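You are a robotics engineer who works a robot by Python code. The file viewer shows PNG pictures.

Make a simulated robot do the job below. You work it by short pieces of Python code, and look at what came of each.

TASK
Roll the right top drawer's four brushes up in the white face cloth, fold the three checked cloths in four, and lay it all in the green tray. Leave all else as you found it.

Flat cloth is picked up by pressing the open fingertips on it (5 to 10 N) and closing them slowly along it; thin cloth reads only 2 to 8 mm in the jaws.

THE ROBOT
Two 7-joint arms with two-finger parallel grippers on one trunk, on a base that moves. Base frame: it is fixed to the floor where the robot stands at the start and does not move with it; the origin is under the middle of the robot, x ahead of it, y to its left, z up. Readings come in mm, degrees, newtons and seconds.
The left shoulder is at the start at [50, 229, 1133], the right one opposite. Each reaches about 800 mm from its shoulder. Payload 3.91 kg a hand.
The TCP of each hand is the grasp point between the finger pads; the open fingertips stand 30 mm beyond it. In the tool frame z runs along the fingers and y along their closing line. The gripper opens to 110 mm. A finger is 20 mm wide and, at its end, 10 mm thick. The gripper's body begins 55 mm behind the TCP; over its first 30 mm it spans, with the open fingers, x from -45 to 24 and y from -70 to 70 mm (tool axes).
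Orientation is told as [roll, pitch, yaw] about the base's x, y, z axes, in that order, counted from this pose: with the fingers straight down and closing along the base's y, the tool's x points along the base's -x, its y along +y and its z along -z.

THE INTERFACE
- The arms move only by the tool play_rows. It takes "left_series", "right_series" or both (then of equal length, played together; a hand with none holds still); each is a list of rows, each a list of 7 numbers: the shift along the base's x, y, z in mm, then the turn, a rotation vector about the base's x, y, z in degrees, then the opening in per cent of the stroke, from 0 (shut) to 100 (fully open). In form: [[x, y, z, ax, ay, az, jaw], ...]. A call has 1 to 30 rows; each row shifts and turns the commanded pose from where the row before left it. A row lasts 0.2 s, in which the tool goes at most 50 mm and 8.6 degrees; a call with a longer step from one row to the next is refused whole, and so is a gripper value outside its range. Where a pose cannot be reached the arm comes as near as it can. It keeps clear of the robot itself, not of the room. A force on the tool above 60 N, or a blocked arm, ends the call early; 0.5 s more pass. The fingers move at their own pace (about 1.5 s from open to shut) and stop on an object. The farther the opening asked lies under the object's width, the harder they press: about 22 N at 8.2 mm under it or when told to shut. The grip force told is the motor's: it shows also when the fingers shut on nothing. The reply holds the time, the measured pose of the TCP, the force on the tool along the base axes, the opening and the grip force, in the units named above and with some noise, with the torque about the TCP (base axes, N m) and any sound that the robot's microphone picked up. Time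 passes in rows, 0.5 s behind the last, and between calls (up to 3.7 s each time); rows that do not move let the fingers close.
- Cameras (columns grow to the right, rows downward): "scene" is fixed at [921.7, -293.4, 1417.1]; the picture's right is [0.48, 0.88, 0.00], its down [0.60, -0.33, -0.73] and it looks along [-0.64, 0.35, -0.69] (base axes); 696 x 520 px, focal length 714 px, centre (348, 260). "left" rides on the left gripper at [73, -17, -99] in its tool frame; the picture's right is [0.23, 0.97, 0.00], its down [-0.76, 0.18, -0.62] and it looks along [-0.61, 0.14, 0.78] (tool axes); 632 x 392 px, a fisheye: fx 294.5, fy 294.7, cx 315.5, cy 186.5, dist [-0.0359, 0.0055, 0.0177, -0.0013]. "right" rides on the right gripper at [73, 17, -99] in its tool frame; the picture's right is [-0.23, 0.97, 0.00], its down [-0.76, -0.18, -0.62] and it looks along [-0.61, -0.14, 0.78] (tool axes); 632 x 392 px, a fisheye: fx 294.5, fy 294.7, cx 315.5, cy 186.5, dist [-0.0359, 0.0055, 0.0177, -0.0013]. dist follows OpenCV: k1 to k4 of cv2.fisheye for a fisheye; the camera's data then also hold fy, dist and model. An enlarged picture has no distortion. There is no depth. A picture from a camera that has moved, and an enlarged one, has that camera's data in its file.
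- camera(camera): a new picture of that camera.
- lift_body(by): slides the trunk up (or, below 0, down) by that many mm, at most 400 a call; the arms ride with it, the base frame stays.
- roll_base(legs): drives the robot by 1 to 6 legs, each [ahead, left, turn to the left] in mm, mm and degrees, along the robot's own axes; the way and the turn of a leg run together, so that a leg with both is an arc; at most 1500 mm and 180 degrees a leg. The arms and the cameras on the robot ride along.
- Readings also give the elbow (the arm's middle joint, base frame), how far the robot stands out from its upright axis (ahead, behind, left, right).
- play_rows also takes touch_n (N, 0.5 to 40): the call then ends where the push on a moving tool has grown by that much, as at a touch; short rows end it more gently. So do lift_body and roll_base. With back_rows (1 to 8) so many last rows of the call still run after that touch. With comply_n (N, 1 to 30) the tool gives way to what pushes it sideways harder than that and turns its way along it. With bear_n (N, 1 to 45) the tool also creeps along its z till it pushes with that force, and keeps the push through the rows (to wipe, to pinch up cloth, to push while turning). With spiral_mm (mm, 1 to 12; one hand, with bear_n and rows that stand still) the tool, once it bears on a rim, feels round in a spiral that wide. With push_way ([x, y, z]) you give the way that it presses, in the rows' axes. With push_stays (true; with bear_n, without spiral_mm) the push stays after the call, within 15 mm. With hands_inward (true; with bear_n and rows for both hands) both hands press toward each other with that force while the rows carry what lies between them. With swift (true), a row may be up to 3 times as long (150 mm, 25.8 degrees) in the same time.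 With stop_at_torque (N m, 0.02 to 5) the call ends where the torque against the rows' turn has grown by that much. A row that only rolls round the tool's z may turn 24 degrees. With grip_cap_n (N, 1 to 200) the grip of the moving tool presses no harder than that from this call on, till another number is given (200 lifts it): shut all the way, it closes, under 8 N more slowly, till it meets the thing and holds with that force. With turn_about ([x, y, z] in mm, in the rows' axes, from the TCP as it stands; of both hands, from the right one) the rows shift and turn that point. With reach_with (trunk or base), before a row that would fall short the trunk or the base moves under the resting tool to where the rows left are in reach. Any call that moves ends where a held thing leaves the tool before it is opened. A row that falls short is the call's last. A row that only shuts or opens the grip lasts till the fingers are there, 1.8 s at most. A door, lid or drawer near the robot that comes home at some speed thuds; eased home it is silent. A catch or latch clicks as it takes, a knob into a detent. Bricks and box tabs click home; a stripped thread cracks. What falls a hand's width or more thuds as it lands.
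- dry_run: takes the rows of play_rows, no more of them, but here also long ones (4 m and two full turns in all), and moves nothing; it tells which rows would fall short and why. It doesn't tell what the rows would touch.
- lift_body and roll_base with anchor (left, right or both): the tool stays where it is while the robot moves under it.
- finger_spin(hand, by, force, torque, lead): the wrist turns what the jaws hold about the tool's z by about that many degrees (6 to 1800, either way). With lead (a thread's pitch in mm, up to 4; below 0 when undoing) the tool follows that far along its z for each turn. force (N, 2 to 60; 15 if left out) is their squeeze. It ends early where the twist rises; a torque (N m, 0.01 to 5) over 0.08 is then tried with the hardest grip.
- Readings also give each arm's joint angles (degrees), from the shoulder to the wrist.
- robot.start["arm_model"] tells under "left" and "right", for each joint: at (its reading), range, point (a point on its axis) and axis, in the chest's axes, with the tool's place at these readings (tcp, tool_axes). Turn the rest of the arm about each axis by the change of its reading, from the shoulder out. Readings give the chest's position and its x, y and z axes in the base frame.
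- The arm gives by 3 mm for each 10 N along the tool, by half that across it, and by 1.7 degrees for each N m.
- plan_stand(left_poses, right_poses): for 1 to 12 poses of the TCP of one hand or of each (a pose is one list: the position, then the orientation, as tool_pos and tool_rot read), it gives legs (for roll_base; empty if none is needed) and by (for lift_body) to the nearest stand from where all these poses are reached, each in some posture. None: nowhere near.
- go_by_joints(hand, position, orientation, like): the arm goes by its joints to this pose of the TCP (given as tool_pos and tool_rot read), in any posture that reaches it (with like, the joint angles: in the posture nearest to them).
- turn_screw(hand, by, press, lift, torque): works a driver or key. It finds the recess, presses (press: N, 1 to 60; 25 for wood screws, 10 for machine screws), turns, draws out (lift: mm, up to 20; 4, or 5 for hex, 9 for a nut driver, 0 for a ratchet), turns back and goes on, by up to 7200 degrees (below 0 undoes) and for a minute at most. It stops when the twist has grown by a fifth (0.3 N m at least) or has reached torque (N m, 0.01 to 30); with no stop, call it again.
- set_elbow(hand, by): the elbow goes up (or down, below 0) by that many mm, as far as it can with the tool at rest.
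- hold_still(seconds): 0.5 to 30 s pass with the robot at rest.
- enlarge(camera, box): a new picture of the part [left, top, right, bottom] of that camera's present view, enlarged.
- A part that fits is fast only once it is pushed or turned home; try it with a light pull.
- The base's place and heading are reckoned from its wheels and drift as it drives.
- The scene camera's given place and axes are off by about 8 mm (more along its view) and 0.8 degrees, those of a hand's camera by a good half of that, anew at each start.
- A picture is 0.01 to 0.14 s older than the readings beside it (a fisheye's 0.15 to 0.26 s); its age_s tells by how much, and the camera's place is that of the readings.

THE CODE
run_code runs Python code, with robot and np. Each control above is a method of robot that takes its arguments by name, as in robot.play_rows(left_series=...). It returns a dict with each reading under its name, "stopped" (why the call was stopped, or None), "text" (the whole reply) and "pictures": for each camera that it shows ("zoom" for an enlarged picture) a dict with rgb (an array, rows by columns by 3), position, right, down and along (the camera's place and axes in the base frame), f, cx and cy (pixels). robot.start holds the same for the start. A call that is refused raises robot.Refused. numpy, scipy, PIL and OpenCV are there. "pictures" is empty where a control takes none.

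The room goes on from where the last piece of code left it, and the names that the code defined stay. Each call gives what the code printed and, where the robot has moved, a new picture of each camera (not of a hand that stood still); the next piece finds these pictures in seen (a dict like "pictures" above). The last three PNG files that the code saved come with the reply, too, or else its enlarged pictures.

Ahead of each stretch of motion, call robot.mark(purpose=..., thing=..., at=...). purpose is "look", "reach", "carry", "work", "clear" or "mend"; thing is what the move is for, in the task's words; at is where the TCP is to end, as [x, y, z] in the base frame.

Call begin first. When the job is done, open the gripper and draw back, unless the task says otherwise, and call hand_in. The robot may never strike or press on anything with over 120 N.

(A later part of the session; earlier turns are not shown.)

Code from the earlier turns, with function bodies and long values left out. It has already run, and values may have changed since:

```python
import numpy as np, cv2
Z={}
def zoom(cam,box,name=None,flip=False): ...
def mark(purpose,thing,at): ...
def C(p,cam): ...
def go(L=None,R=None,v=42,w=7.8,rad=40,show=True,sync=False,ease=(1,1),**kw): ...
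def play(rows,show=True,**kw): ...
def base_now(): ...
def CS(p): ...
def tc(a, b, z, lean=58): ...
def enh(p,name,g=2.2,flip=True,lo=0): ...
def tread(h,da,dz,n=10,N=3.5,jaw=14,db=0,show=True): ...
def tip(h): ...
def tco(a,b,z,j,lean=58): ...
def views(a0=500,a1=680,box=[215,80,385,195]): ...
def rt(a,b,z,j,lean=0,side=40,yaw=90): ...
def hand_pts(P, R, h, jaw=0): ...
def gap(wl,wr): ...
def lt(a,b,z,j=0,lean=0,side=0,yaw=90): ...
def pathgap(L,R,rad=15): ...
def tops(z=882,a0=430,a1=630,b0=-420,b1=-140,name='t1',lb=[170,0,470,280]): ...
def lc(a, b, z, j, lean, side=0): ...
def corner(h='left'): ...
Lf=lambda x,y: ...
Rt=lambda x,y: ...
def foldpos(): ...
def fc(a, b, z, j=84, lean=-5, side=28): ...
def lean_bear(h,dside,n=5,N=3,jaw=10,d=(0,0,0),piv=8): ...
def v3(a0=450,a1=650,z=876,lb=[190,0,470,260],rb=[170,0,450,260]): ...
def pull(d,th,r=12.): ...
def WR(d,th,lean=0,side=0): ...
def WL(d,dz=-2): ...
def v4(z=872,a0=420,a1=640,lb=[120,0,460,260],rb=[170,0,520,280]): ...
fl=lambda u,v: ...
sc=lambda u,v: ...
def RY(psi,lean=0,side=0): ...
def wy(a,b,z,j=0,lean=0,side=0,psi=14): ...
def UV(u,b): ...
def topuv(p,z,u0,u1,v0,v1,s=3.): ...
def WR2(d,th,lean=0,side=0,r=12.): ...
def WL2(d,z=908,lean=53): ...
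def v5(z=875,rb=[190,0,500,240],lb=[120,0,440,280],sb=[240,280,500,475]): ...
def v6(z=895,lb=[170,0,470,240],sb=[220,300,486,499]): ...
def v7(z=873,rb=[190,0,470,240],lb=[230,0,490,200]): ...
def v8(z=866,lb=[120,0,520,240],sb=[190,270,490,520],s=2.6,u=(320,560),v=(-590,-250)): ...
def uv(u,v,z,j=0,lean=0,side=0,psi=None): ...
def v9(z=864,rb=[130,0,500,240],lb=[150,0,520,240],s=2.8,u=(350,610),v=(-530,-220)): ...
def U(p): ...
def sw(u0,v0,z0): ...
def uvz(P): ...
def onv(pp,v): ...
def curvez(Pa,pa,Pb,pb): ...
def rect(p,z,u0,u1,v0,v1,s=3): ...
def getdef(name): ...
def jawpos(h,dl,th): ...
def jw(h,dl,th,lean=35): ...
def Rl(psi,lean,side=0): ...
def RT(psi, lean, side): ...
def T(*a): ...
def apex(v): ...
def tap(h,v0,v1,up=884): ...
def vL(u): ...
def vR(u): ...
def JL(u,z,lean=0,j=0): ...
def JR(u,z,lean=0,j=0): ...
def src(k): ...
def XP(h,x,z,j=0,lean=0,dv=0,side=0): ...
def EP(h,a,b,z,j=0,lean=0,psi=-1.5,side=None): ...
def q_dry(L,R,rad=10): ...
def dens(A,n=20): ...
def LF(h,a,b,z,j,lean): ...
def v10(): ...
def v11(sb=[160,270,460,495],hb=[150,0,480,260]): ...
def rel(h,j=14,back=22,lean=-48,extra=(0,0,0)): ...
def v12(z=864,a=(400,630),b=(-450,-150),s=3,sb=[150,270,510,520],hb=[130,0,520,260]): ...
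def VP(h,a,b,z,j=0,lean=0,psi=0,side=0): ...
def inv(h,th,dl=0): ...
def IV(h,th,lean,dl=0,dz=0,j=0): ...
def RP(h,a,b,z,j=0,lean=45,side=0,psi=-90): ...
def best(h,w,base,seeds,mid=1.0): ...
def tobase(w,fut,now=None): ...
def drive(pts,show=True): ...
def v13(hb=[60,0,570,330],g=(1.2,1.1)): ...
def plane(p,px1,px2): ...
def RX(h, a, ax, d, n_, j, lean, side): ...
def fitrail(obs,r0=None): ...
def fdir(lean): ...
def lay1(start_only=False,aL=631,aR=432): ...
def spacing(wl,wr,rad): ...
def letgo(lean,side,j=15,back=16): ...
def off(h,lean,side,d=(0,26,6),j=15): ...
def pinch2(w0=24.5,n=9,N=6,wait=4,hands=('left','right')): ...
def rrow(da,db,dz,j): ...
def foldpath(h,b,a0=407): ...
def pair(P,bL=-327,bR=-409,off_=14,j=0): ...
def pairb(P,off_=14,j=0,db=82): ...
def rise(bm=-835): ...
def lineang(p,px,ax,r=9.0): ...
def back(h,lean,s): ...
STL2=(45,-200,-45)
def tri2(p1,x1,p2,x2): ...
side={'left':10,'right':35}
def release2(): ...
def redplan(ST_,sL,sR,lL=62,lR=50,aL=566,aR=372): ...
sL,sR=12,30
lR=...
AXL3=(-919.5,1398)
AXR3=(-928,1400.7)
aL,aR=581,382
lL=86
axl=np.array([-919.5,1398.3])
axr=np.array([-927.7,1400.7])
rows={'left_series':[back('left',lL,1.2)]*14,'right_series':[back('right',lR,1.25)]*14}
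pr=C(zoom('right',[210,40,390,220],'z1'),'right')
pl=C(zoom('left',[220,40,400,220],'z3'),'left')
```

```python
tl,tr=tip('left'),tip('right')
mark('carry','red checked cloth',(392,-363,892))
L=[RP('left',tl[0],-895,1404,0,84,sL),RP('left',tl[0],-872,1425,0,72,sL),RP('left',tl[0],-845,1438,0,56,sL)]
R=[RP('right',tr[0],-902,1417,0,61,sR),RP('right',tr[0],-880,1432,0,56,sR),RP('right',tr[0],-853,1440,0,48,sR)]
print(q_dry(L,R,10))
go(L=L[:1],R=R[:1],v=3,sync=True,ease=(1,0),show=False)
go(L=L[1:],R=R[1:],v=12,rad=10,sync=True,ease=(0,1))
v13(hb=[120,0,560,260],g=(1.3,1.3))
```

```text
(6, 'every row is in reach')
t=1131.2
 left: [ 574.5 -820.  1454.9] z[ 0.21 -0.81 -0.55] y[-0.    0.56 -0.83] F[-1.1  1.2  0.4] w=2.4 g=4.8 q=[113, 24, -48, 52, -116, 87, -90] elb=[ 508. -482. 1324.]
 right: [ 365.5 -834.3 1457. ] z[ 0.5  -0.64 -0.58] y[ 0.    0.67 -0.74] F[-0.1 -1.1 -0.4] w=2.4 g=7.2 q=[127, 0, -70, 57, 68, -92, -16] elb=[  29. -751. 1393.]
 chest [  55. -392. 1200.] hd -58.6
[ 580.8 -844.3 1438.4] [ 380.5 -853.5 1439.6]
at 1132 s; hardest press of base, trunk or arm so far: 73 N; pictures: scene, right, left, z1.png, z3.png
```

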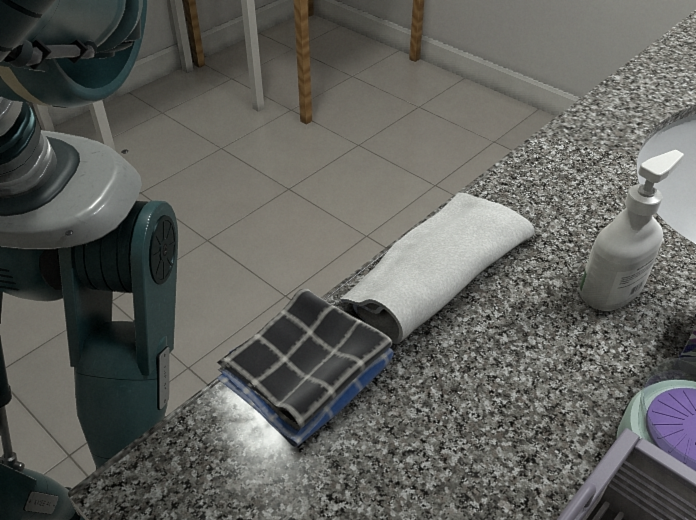

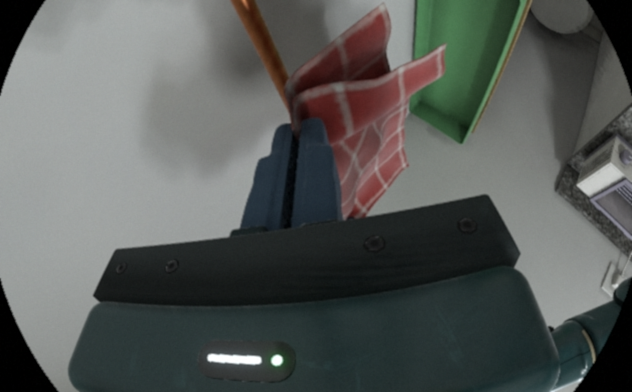

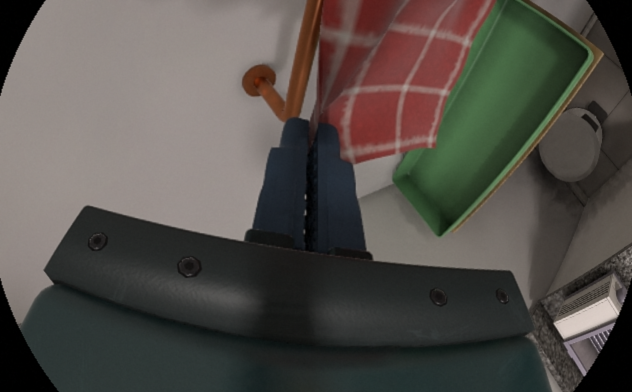

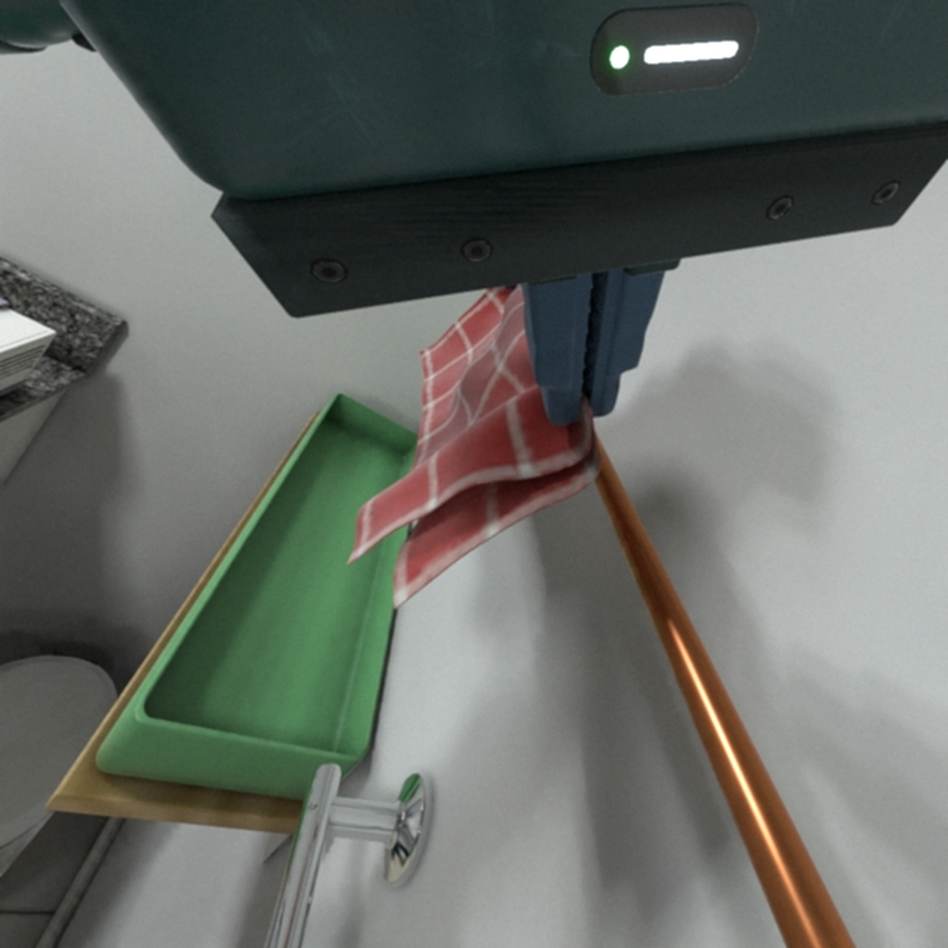

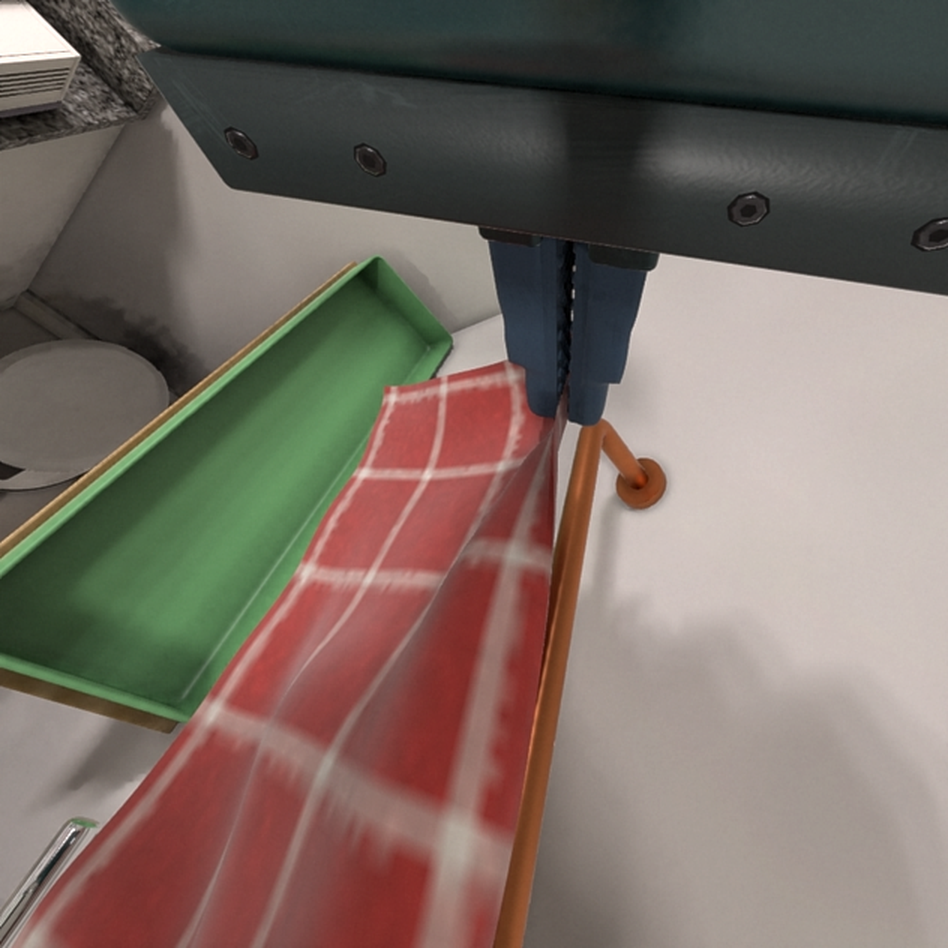

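```python
drive([STL2],show=False)
print(tip('left'),tip('right'),base_now())
wl=[RP('left',615,-535,1180,0,38,9),RP('left',606,-550,965,0,28,10)]
wr=[RP('right',413,-545,1180,0,38,31),RP('right',404,-550,965,0,28,33)]
print(q_dry(wl,wr,40),np.round(spacing(wl,wr,40)))
go(L=wl,R=wr,v=34,rad=40,sync=True)
v13(hb=[120,0,560,260],g=(1.3,1.3))
```

```text
[ 663.5 -515.9 1438.4] [ 470.7 -572.3 1440.1] (np.float64(45.03205257921658), np.float64(-201.51874414183578), np.float64(-44.85278326008285), np.float64(1199.9))
(14, 'every row is in reach') [201. 200. 200. 200. 201. 202. 202. 202. 202. 202. 202.]
t=1138.9
 left: [ 600.9 -536.5  990.8] z[ 0.17 -0.47 -0.87] y[ 0.    0.88 -0.47] F[-2.2  0.7  0.3] w=2.2 g=4.8 q=[68, 31, -62, 78, -120, 73, -92] elb=[ 527. -155. 1103.]
 right: [ 387.7 -538.4  986.1] z[ 0.54 -0.39 -0.74] y[-0.    0.88 -0.47] F[ 1.  -1.  -0.3] w=2.4 g=7.0 q=[83, 20, -96, 111, 38, -82, 44] elb=[  68. -669. 1157.]
 chest [  45. -201. 1197.] hd -44.9
[ 606.  -550.4  964.7] [ 403.9 -550.2  963.8]
at 1139 s; hardest press of base, trunk or arm so far: 73 N; pictures: scene, right, left, z1.png, z3.png
```

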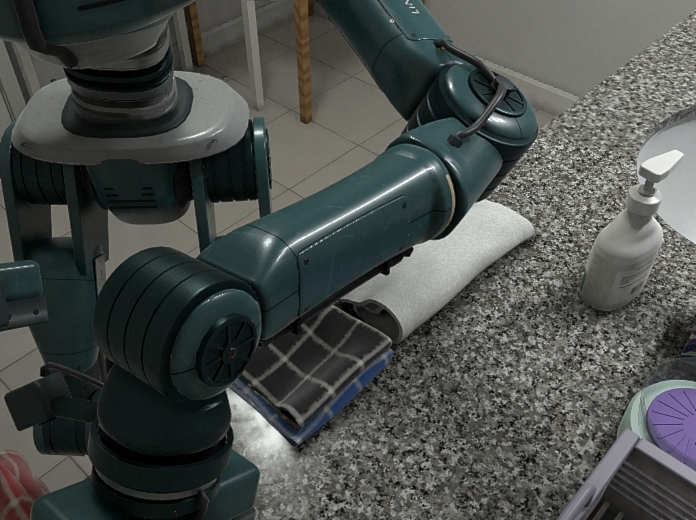

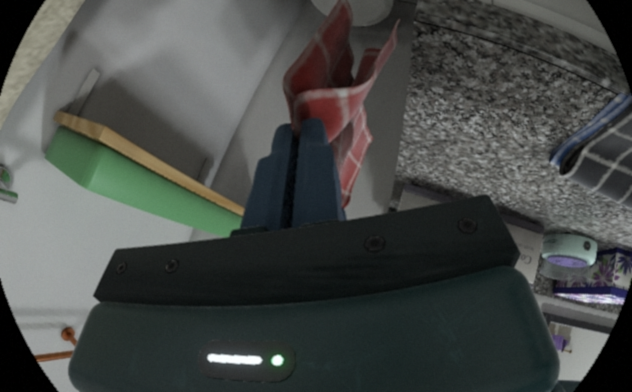

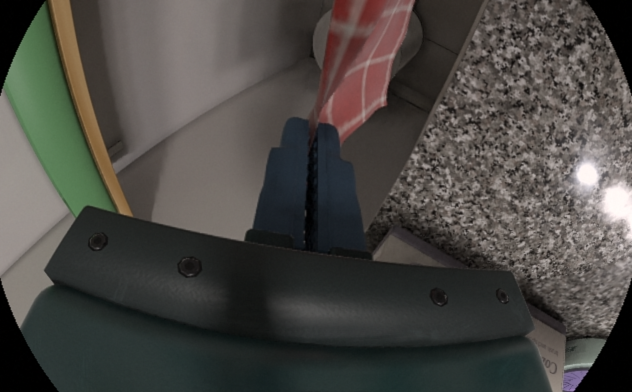

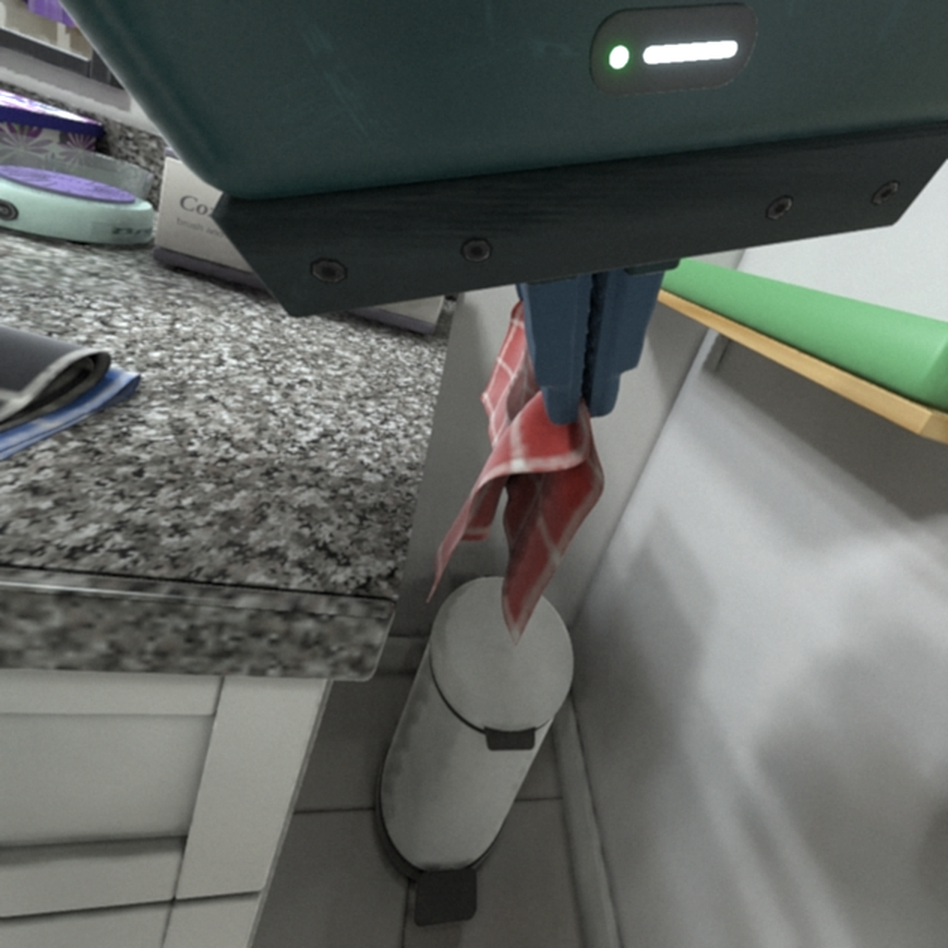

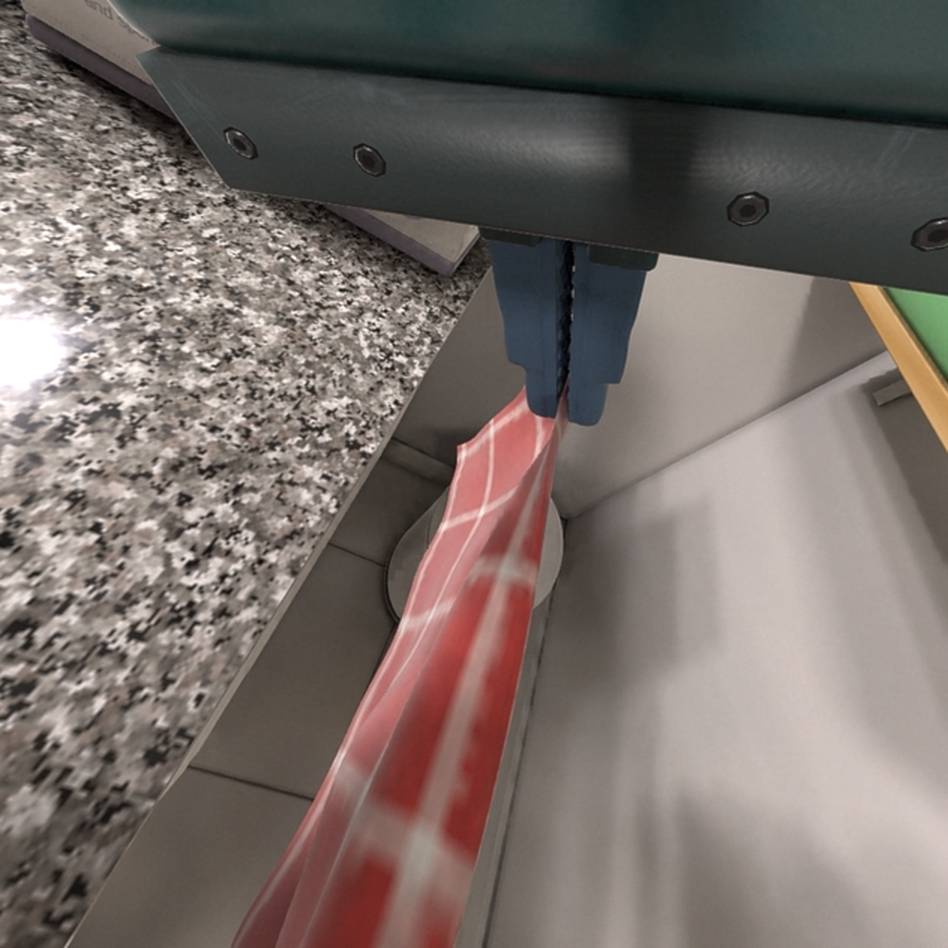

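```python
L=[RP('left',605,-540,908,0,30,10),RP('left',604,-495,887,0,36,10),RP('left',602,-379,870,0,44,10)]
R=[RP('right',403,-540,908,0,30,35),RP('right',402,-495,888,0,36,35),RP('right',400,-379,873,0,44,35)]
print(q_dry(L,R,20))
go(L=L,R=R,v=15,rad=20,sync=True)
v12(z=861,a=(360,660),b=(-530,-330),hb=[60,0,570,330]); zoom('scene',[50,280,370,520],'z2');
```

```text
(8, 'every row is in reach')
t=1143.4
 left: [ 596.7 -357.9  891.1] z[ 0.18 -0.68 -0.71] y[-0.    0.72 -0.69] F[-3.2  0.8  0.4] w=2.2 g=4.3 q=[37, 66, -58, 107, -122, 34, -89] elb=[ 503.   58. 1095.]
 right: [ 383.4 -362.9  891.2] z[ 0.58 -0.57 -0.59] y[ 0.    0.72 -0.7 ] F[ 2.1 -1.3 -0.2] w=2.4 g=7.2 q=[65, -12, -112, 98, 15, -104, 56] elb=[ 169. -528. 1069.]
 chest [  45. -202. 1201.] hd -44.9
[ 602.1 -378.3  869.8] [ 400.7 -379.9  873.6]
at 1143 s; hardest press of base, trunk or arm so far: 73 N; pictures: scene, right, left, z3.png, t1.png, z2.png
```

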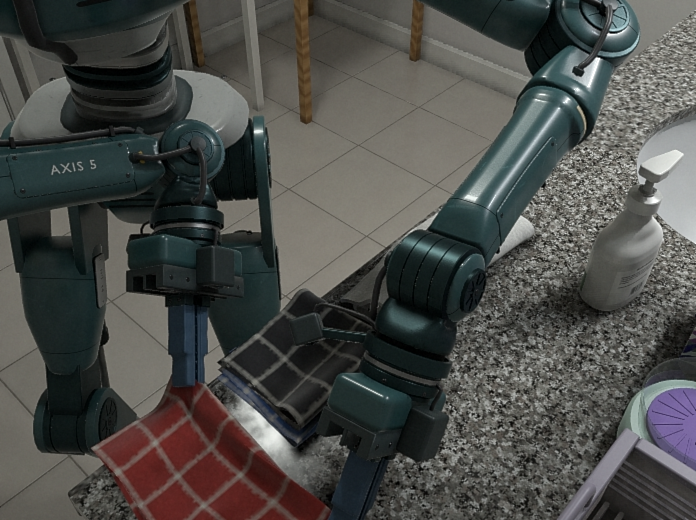

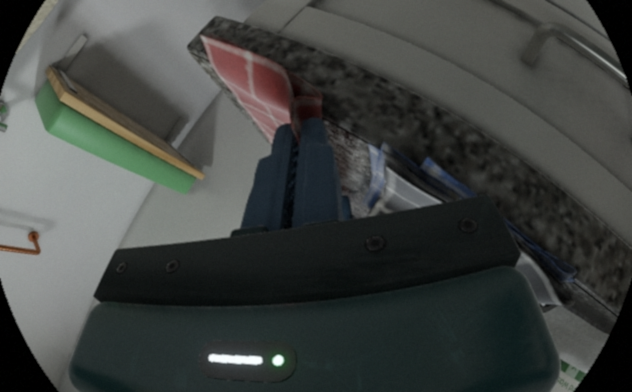

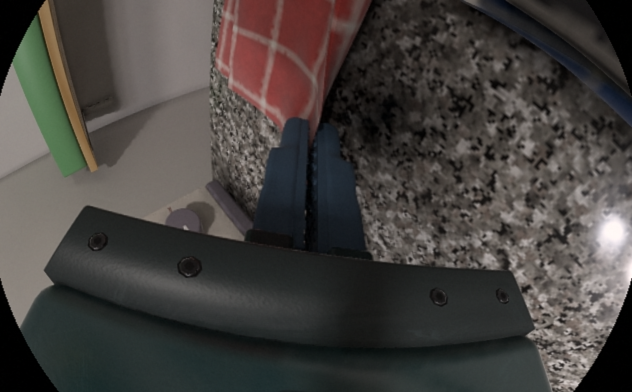

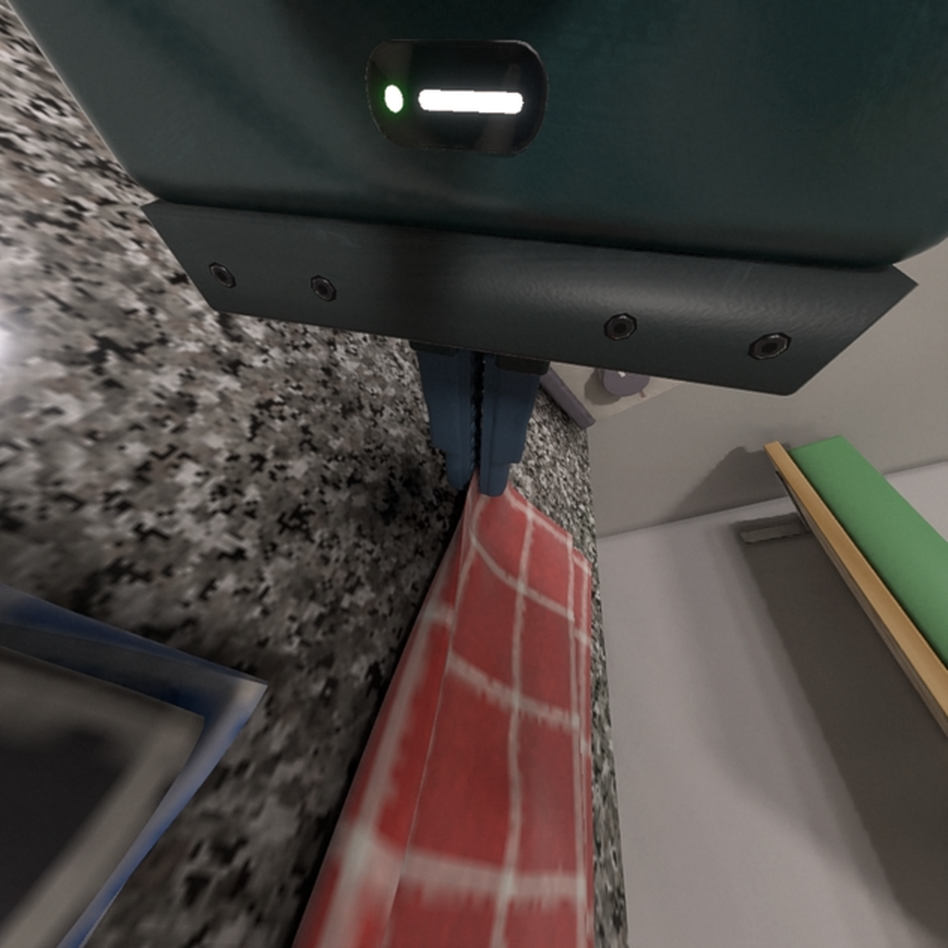

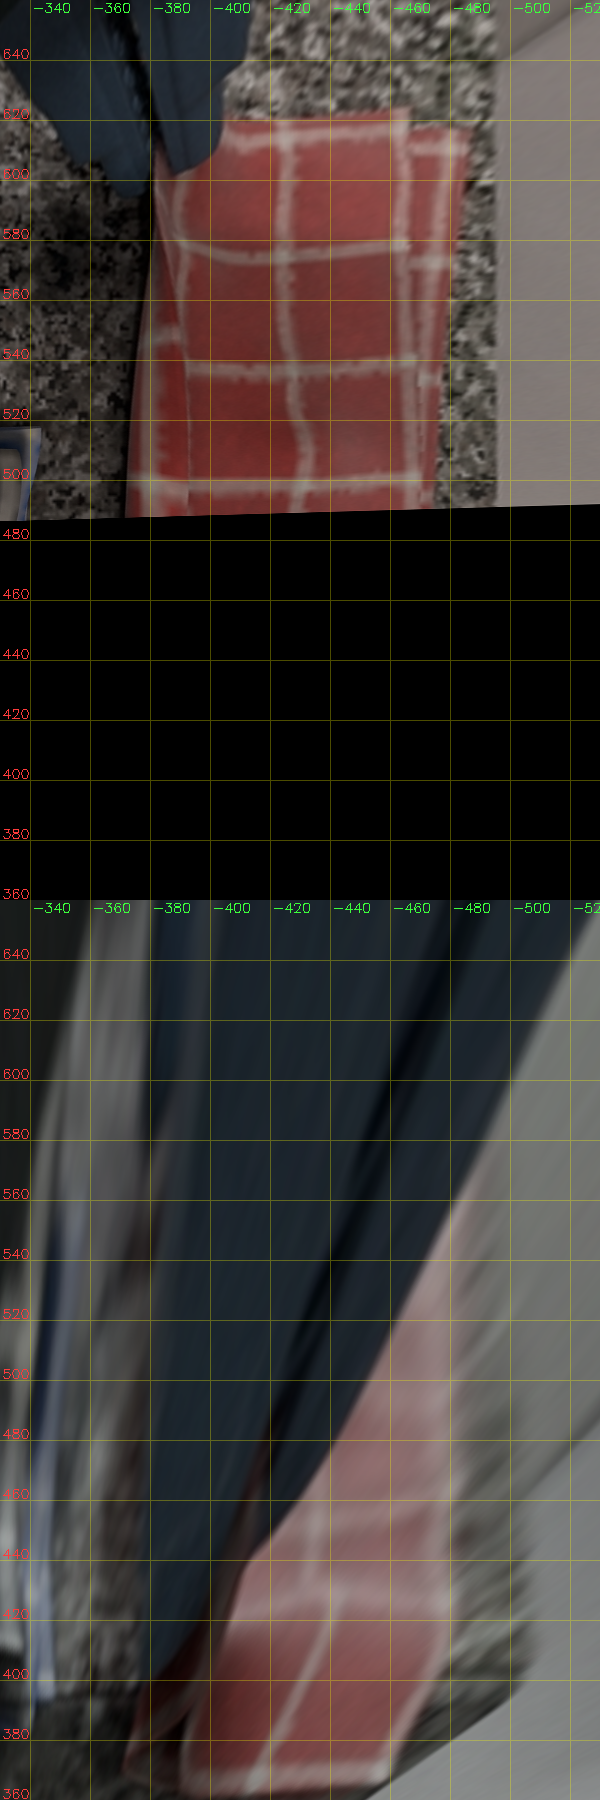

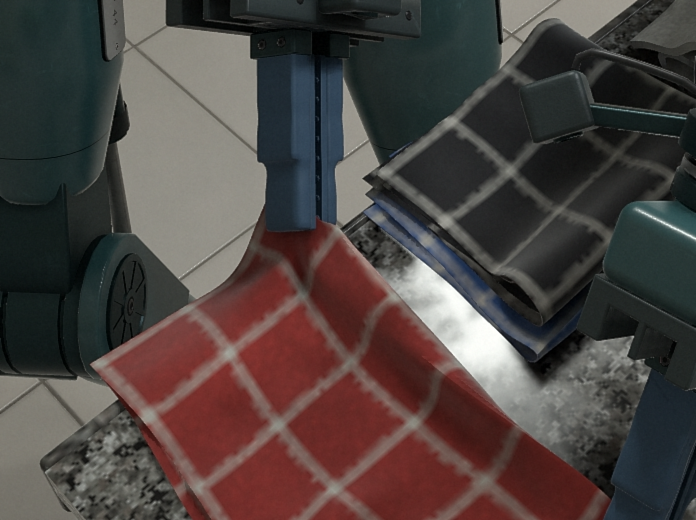

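```python
mark('clear','red checked cloth',(380,-342,928))
out={}
for h,j,w0 in(('left',17,2.2),('right',15,2.4)):
    t=tip(h); f,u=fdir(44); p1=t+u*(j-w0)/2; p2=p1-f*17+np.array([0,2,0]); p3=p2+np.array([0,8,26])
    out[h]=[RP(h,*p,j,44,side[h]) for p in(p1,p2,p3)]
go(L=out['left'][:1],R=out['right'][:1],v=2,sync=True,show=False,grip_cap_n=200)
go(L=out['left'][1:],R=out['right'][1:],v=8,rad=6,sync=True)
v12(z=861,a=(360,660),b=(-530,-330),hb=[60,0,570,330]); zoom('scene',[50,280,370,520],'z2');
```

```text
t=1147.2
 left: [ 597.3 -341.2  934.9] z[ 0.17 -0.68 -0.71] y[-0.    0.72 -0.69] F[-1.2  0.7  0.3] w=18.2 g=0.1 q=[39, 73, -56, 112, -115, 36, -91] elb=[ 501.   77. 1123.]
 right: [ 383.6 -345.6  934.2] z[ 0.57 -0.57 -0.59] y[-0.    0.72 -0.7 ] F[ 0.1 -1.2 -0.3] w=13.9 g=0.1 q=[68, -15, -107, 101, 19, -110, 54] elb=[ 181. -520. 1085.]
 chest [  45. -202. 1200.] hd -44.9
[ 602.5 -361.7  913.6] [ 400.7 -362.6  916.5]
at 1147 s; hardest press of base, trunk or arm so far: 73 N; pictures: scene, right, left, z3.png, t1.png, z2.png
```

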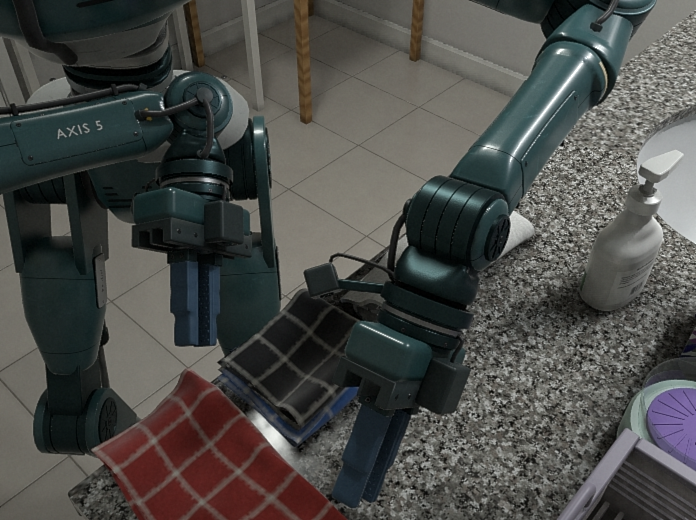

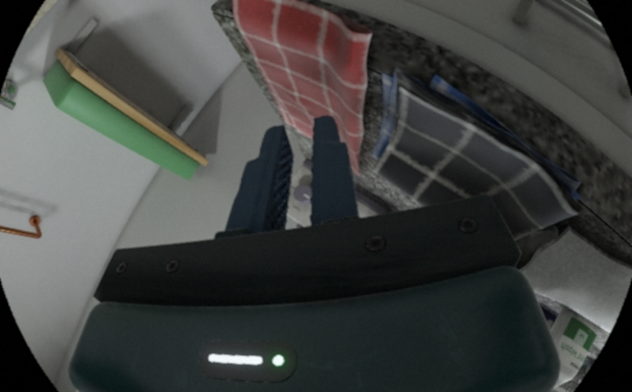

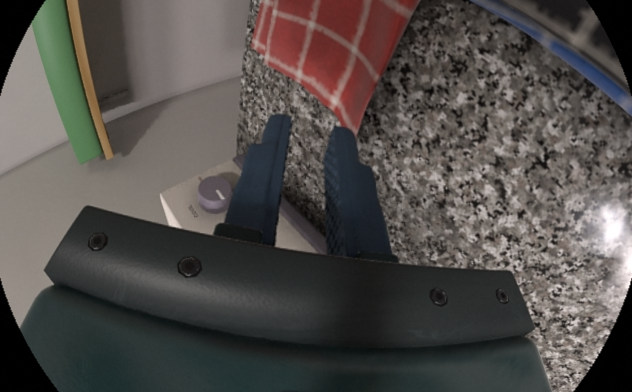

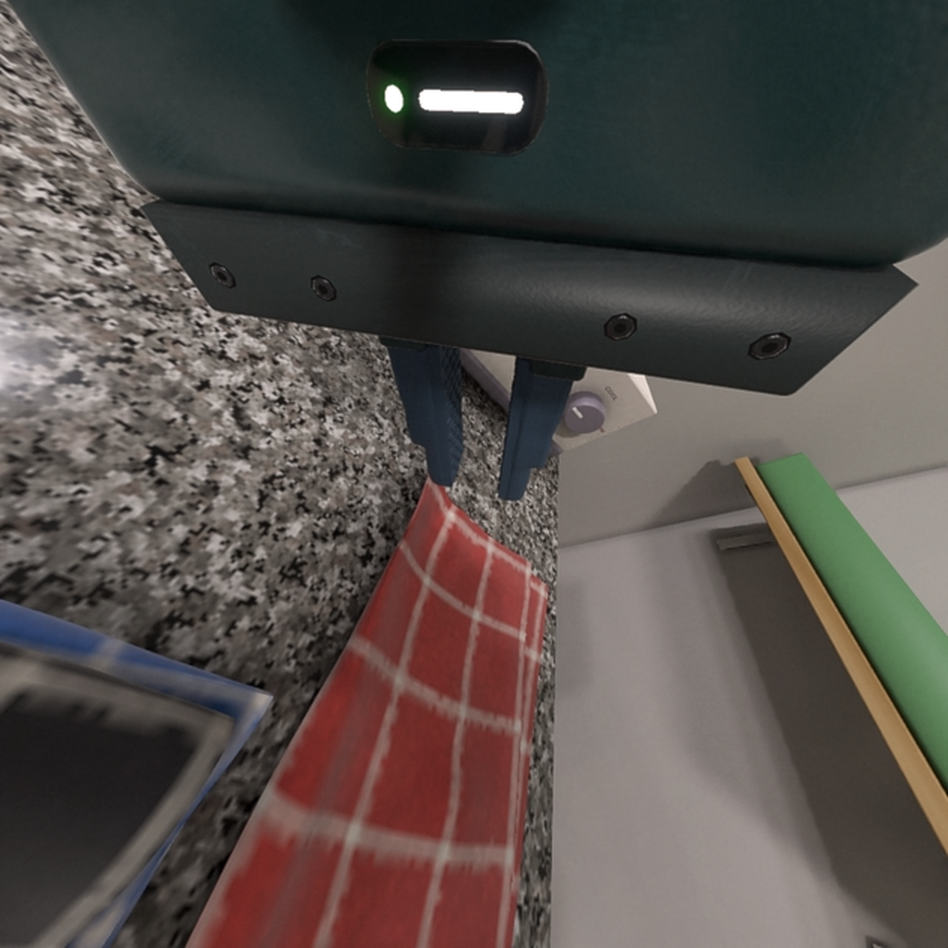

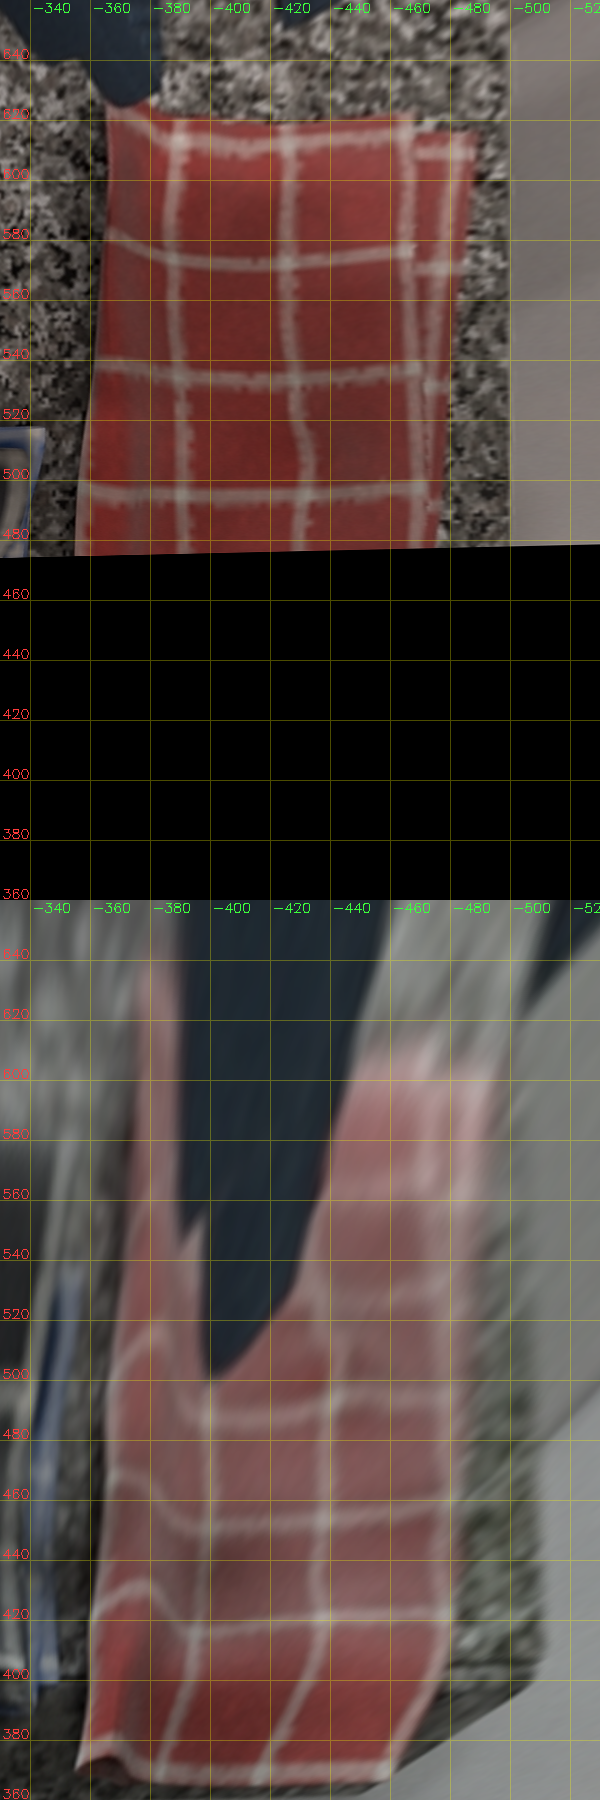

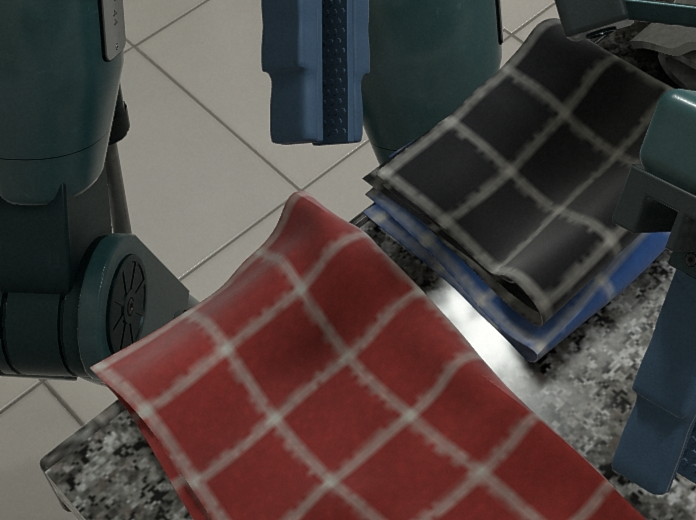

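```python
STE=(-10,-420,0); SD={'left':-31,'right':23}
tl,tr=tip('left'),tip('right')
preL=tobase(EP('left',374,-345,935,34,25),STE); preR=tobase(EP('right',372,-462,935,34,52),STE)
L=[RP('left',tl[0]-40,tl[1]-10,965,22,38,0,psi=-82),preL]
R=[RP('right',tr[0]-15,tr[1]-30,955,24,46,32,psi=-82),preR]
L2=L+[tobase(w,STE) for w in[EP('left',358,-348,898,36,44),LF('left',354,-360,832,42,68),LF('left',378,-367,826,44,68)]]
R2=R+[tobase(w,STE) for w in[EP('right',356,-455,895,36,60),LF('right',354,-454,832,42,68),LF('right',380,-449,826,44,68)]]
print(np.round(pathgap(L2,R2)).min(),q_dry(L2,R2,20)); assert min(pathgap(L,R))>20
mark('reach','red checked cloth',(345,-470,860))
go(L=L,R=R,v=36,rad=30,sync=True,show=False)
drive([STE])
v12(z=861,a=(350,650),b=(-510,-310),hb=[60,0,570,330]); zoom('scene',[50,280,370,520],'z2');
```

```text
64.0 (15, 'every row is in reach')
t=1152.1
 left: [ 365.3 -328.4  958.3] z[ 0.36 -0.53 -0.77] y[-0.9   0.02 -0.43] F[-1.4 -0.3  0.4] w=34.7 g=0.0 q=[39, 52, -56, 134, -127, 64, -28] elb=[ 179.   41. 1048.]
 right: [ 353.1 -472.7  951.6] z[ 0.74  0.37 -0.57] y[-0.62  0.02 -0.79] F[ 0.6 -0.7 -0.5] w=34.9 g=0.0 q=[90, 31, -128, 140, 1, -77, 36] elb=[ 318. -795. 1186.]
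 chest [  -8. -421. 1200.] hd 0.3
[ 376.  -344.2  935.1] [ 375.1 -461.6  934.6]
at 1152 s; hardest press of base, trunk or arm so far: 73 N; pictures: scene, right, left, z3.png, t1.png, z2.png
```

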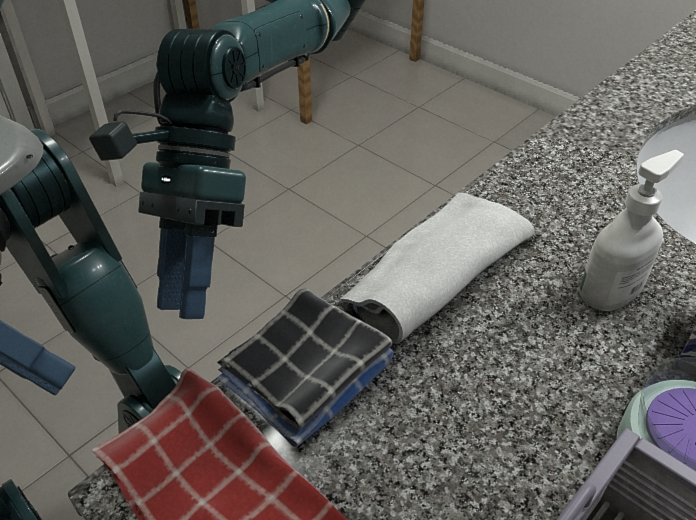

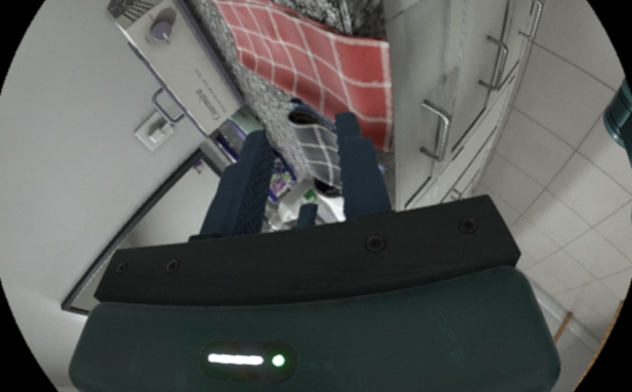

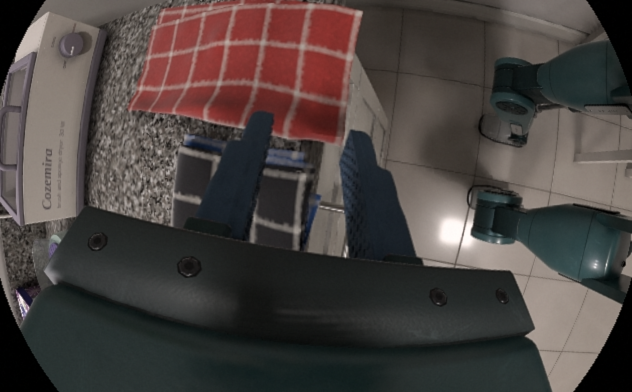

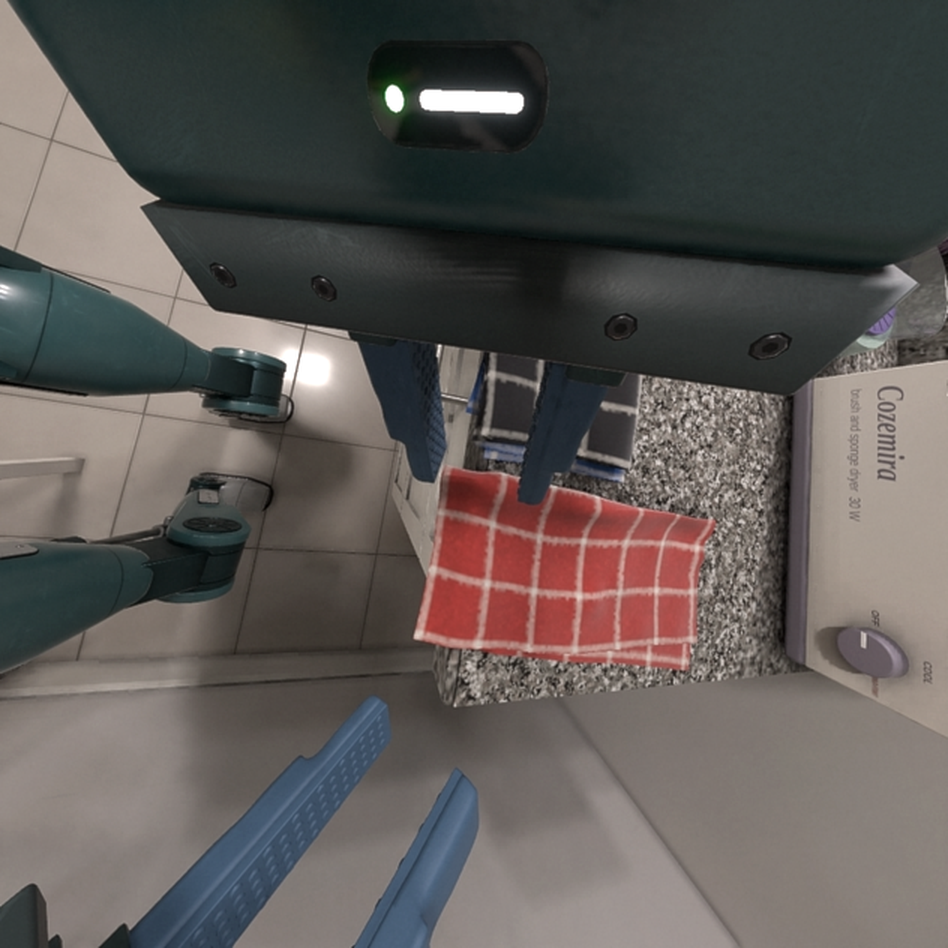

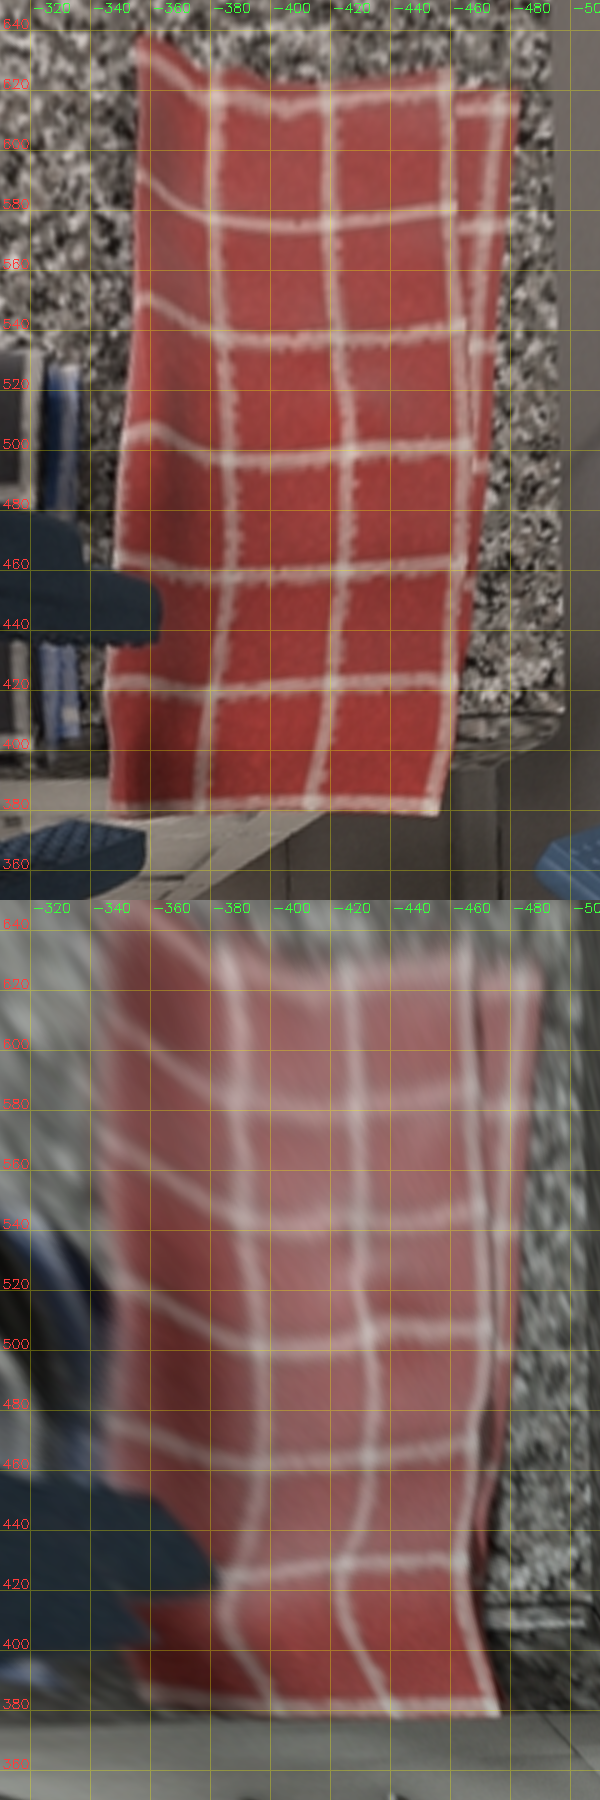

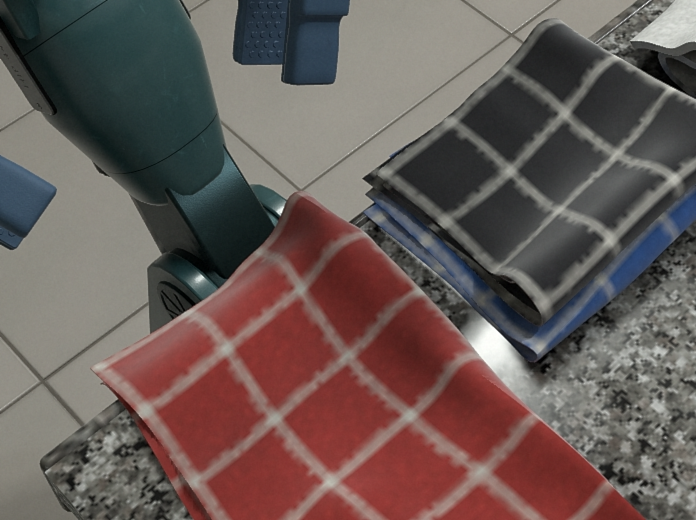

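```python
bL,bR=-366,-447
L=[EP('left',360,-348,898,36,44),LF('left',356,-359,832,42,68),LF('left',382,bL,824,44,68)]
R=[EP('right',358,-455,895,36,60),LF('right',356,-453,832,42,68),LF('right',384,bR,824,44,68)]
print(np.round(pathgap(L,R)).min(),q_dry(L,R,12)); assert min(pathgap(L,R))>20
go(L=L,R=R,v=18,rad=12,sync=True)
v13(hb=[180,0,440,230],g=(1.4,1.4))
```

```text
63.0 (9, 'every row is in reach')
t=1155.5
 left: [ 367.6 -350.2  853.4] z[ 0.78 -0.54 -0.32] y[-0.38  0.01 -0.93] F[-1.4 -0.1  0.8] w=42.8 g=0.1 q=[-21, 16, -23, 120, -157, 24, -96] elb=[ -48. -111.  914.]
 right: [ 366.5 -457.2  855.2] z[ 0.86  0.37 -0.34] y[-0.37  0.01 -0.93] F[ 0.7 -0.8 -0.5] w=44.0 g=0.0 q=[62, 28, -126, 119, -33, -80, 31] elb=[ 286. -781. 1058.]
 chest [  -7. -420. 1200.] hd 0.3
[ 391.  -366.3  843.8] [ 392.4 -446.   844.9]
at 1156 s; hardest press of base, trunk or arm so far: 73 N; pictures: scene, right, left, z1.png, z3.png
```

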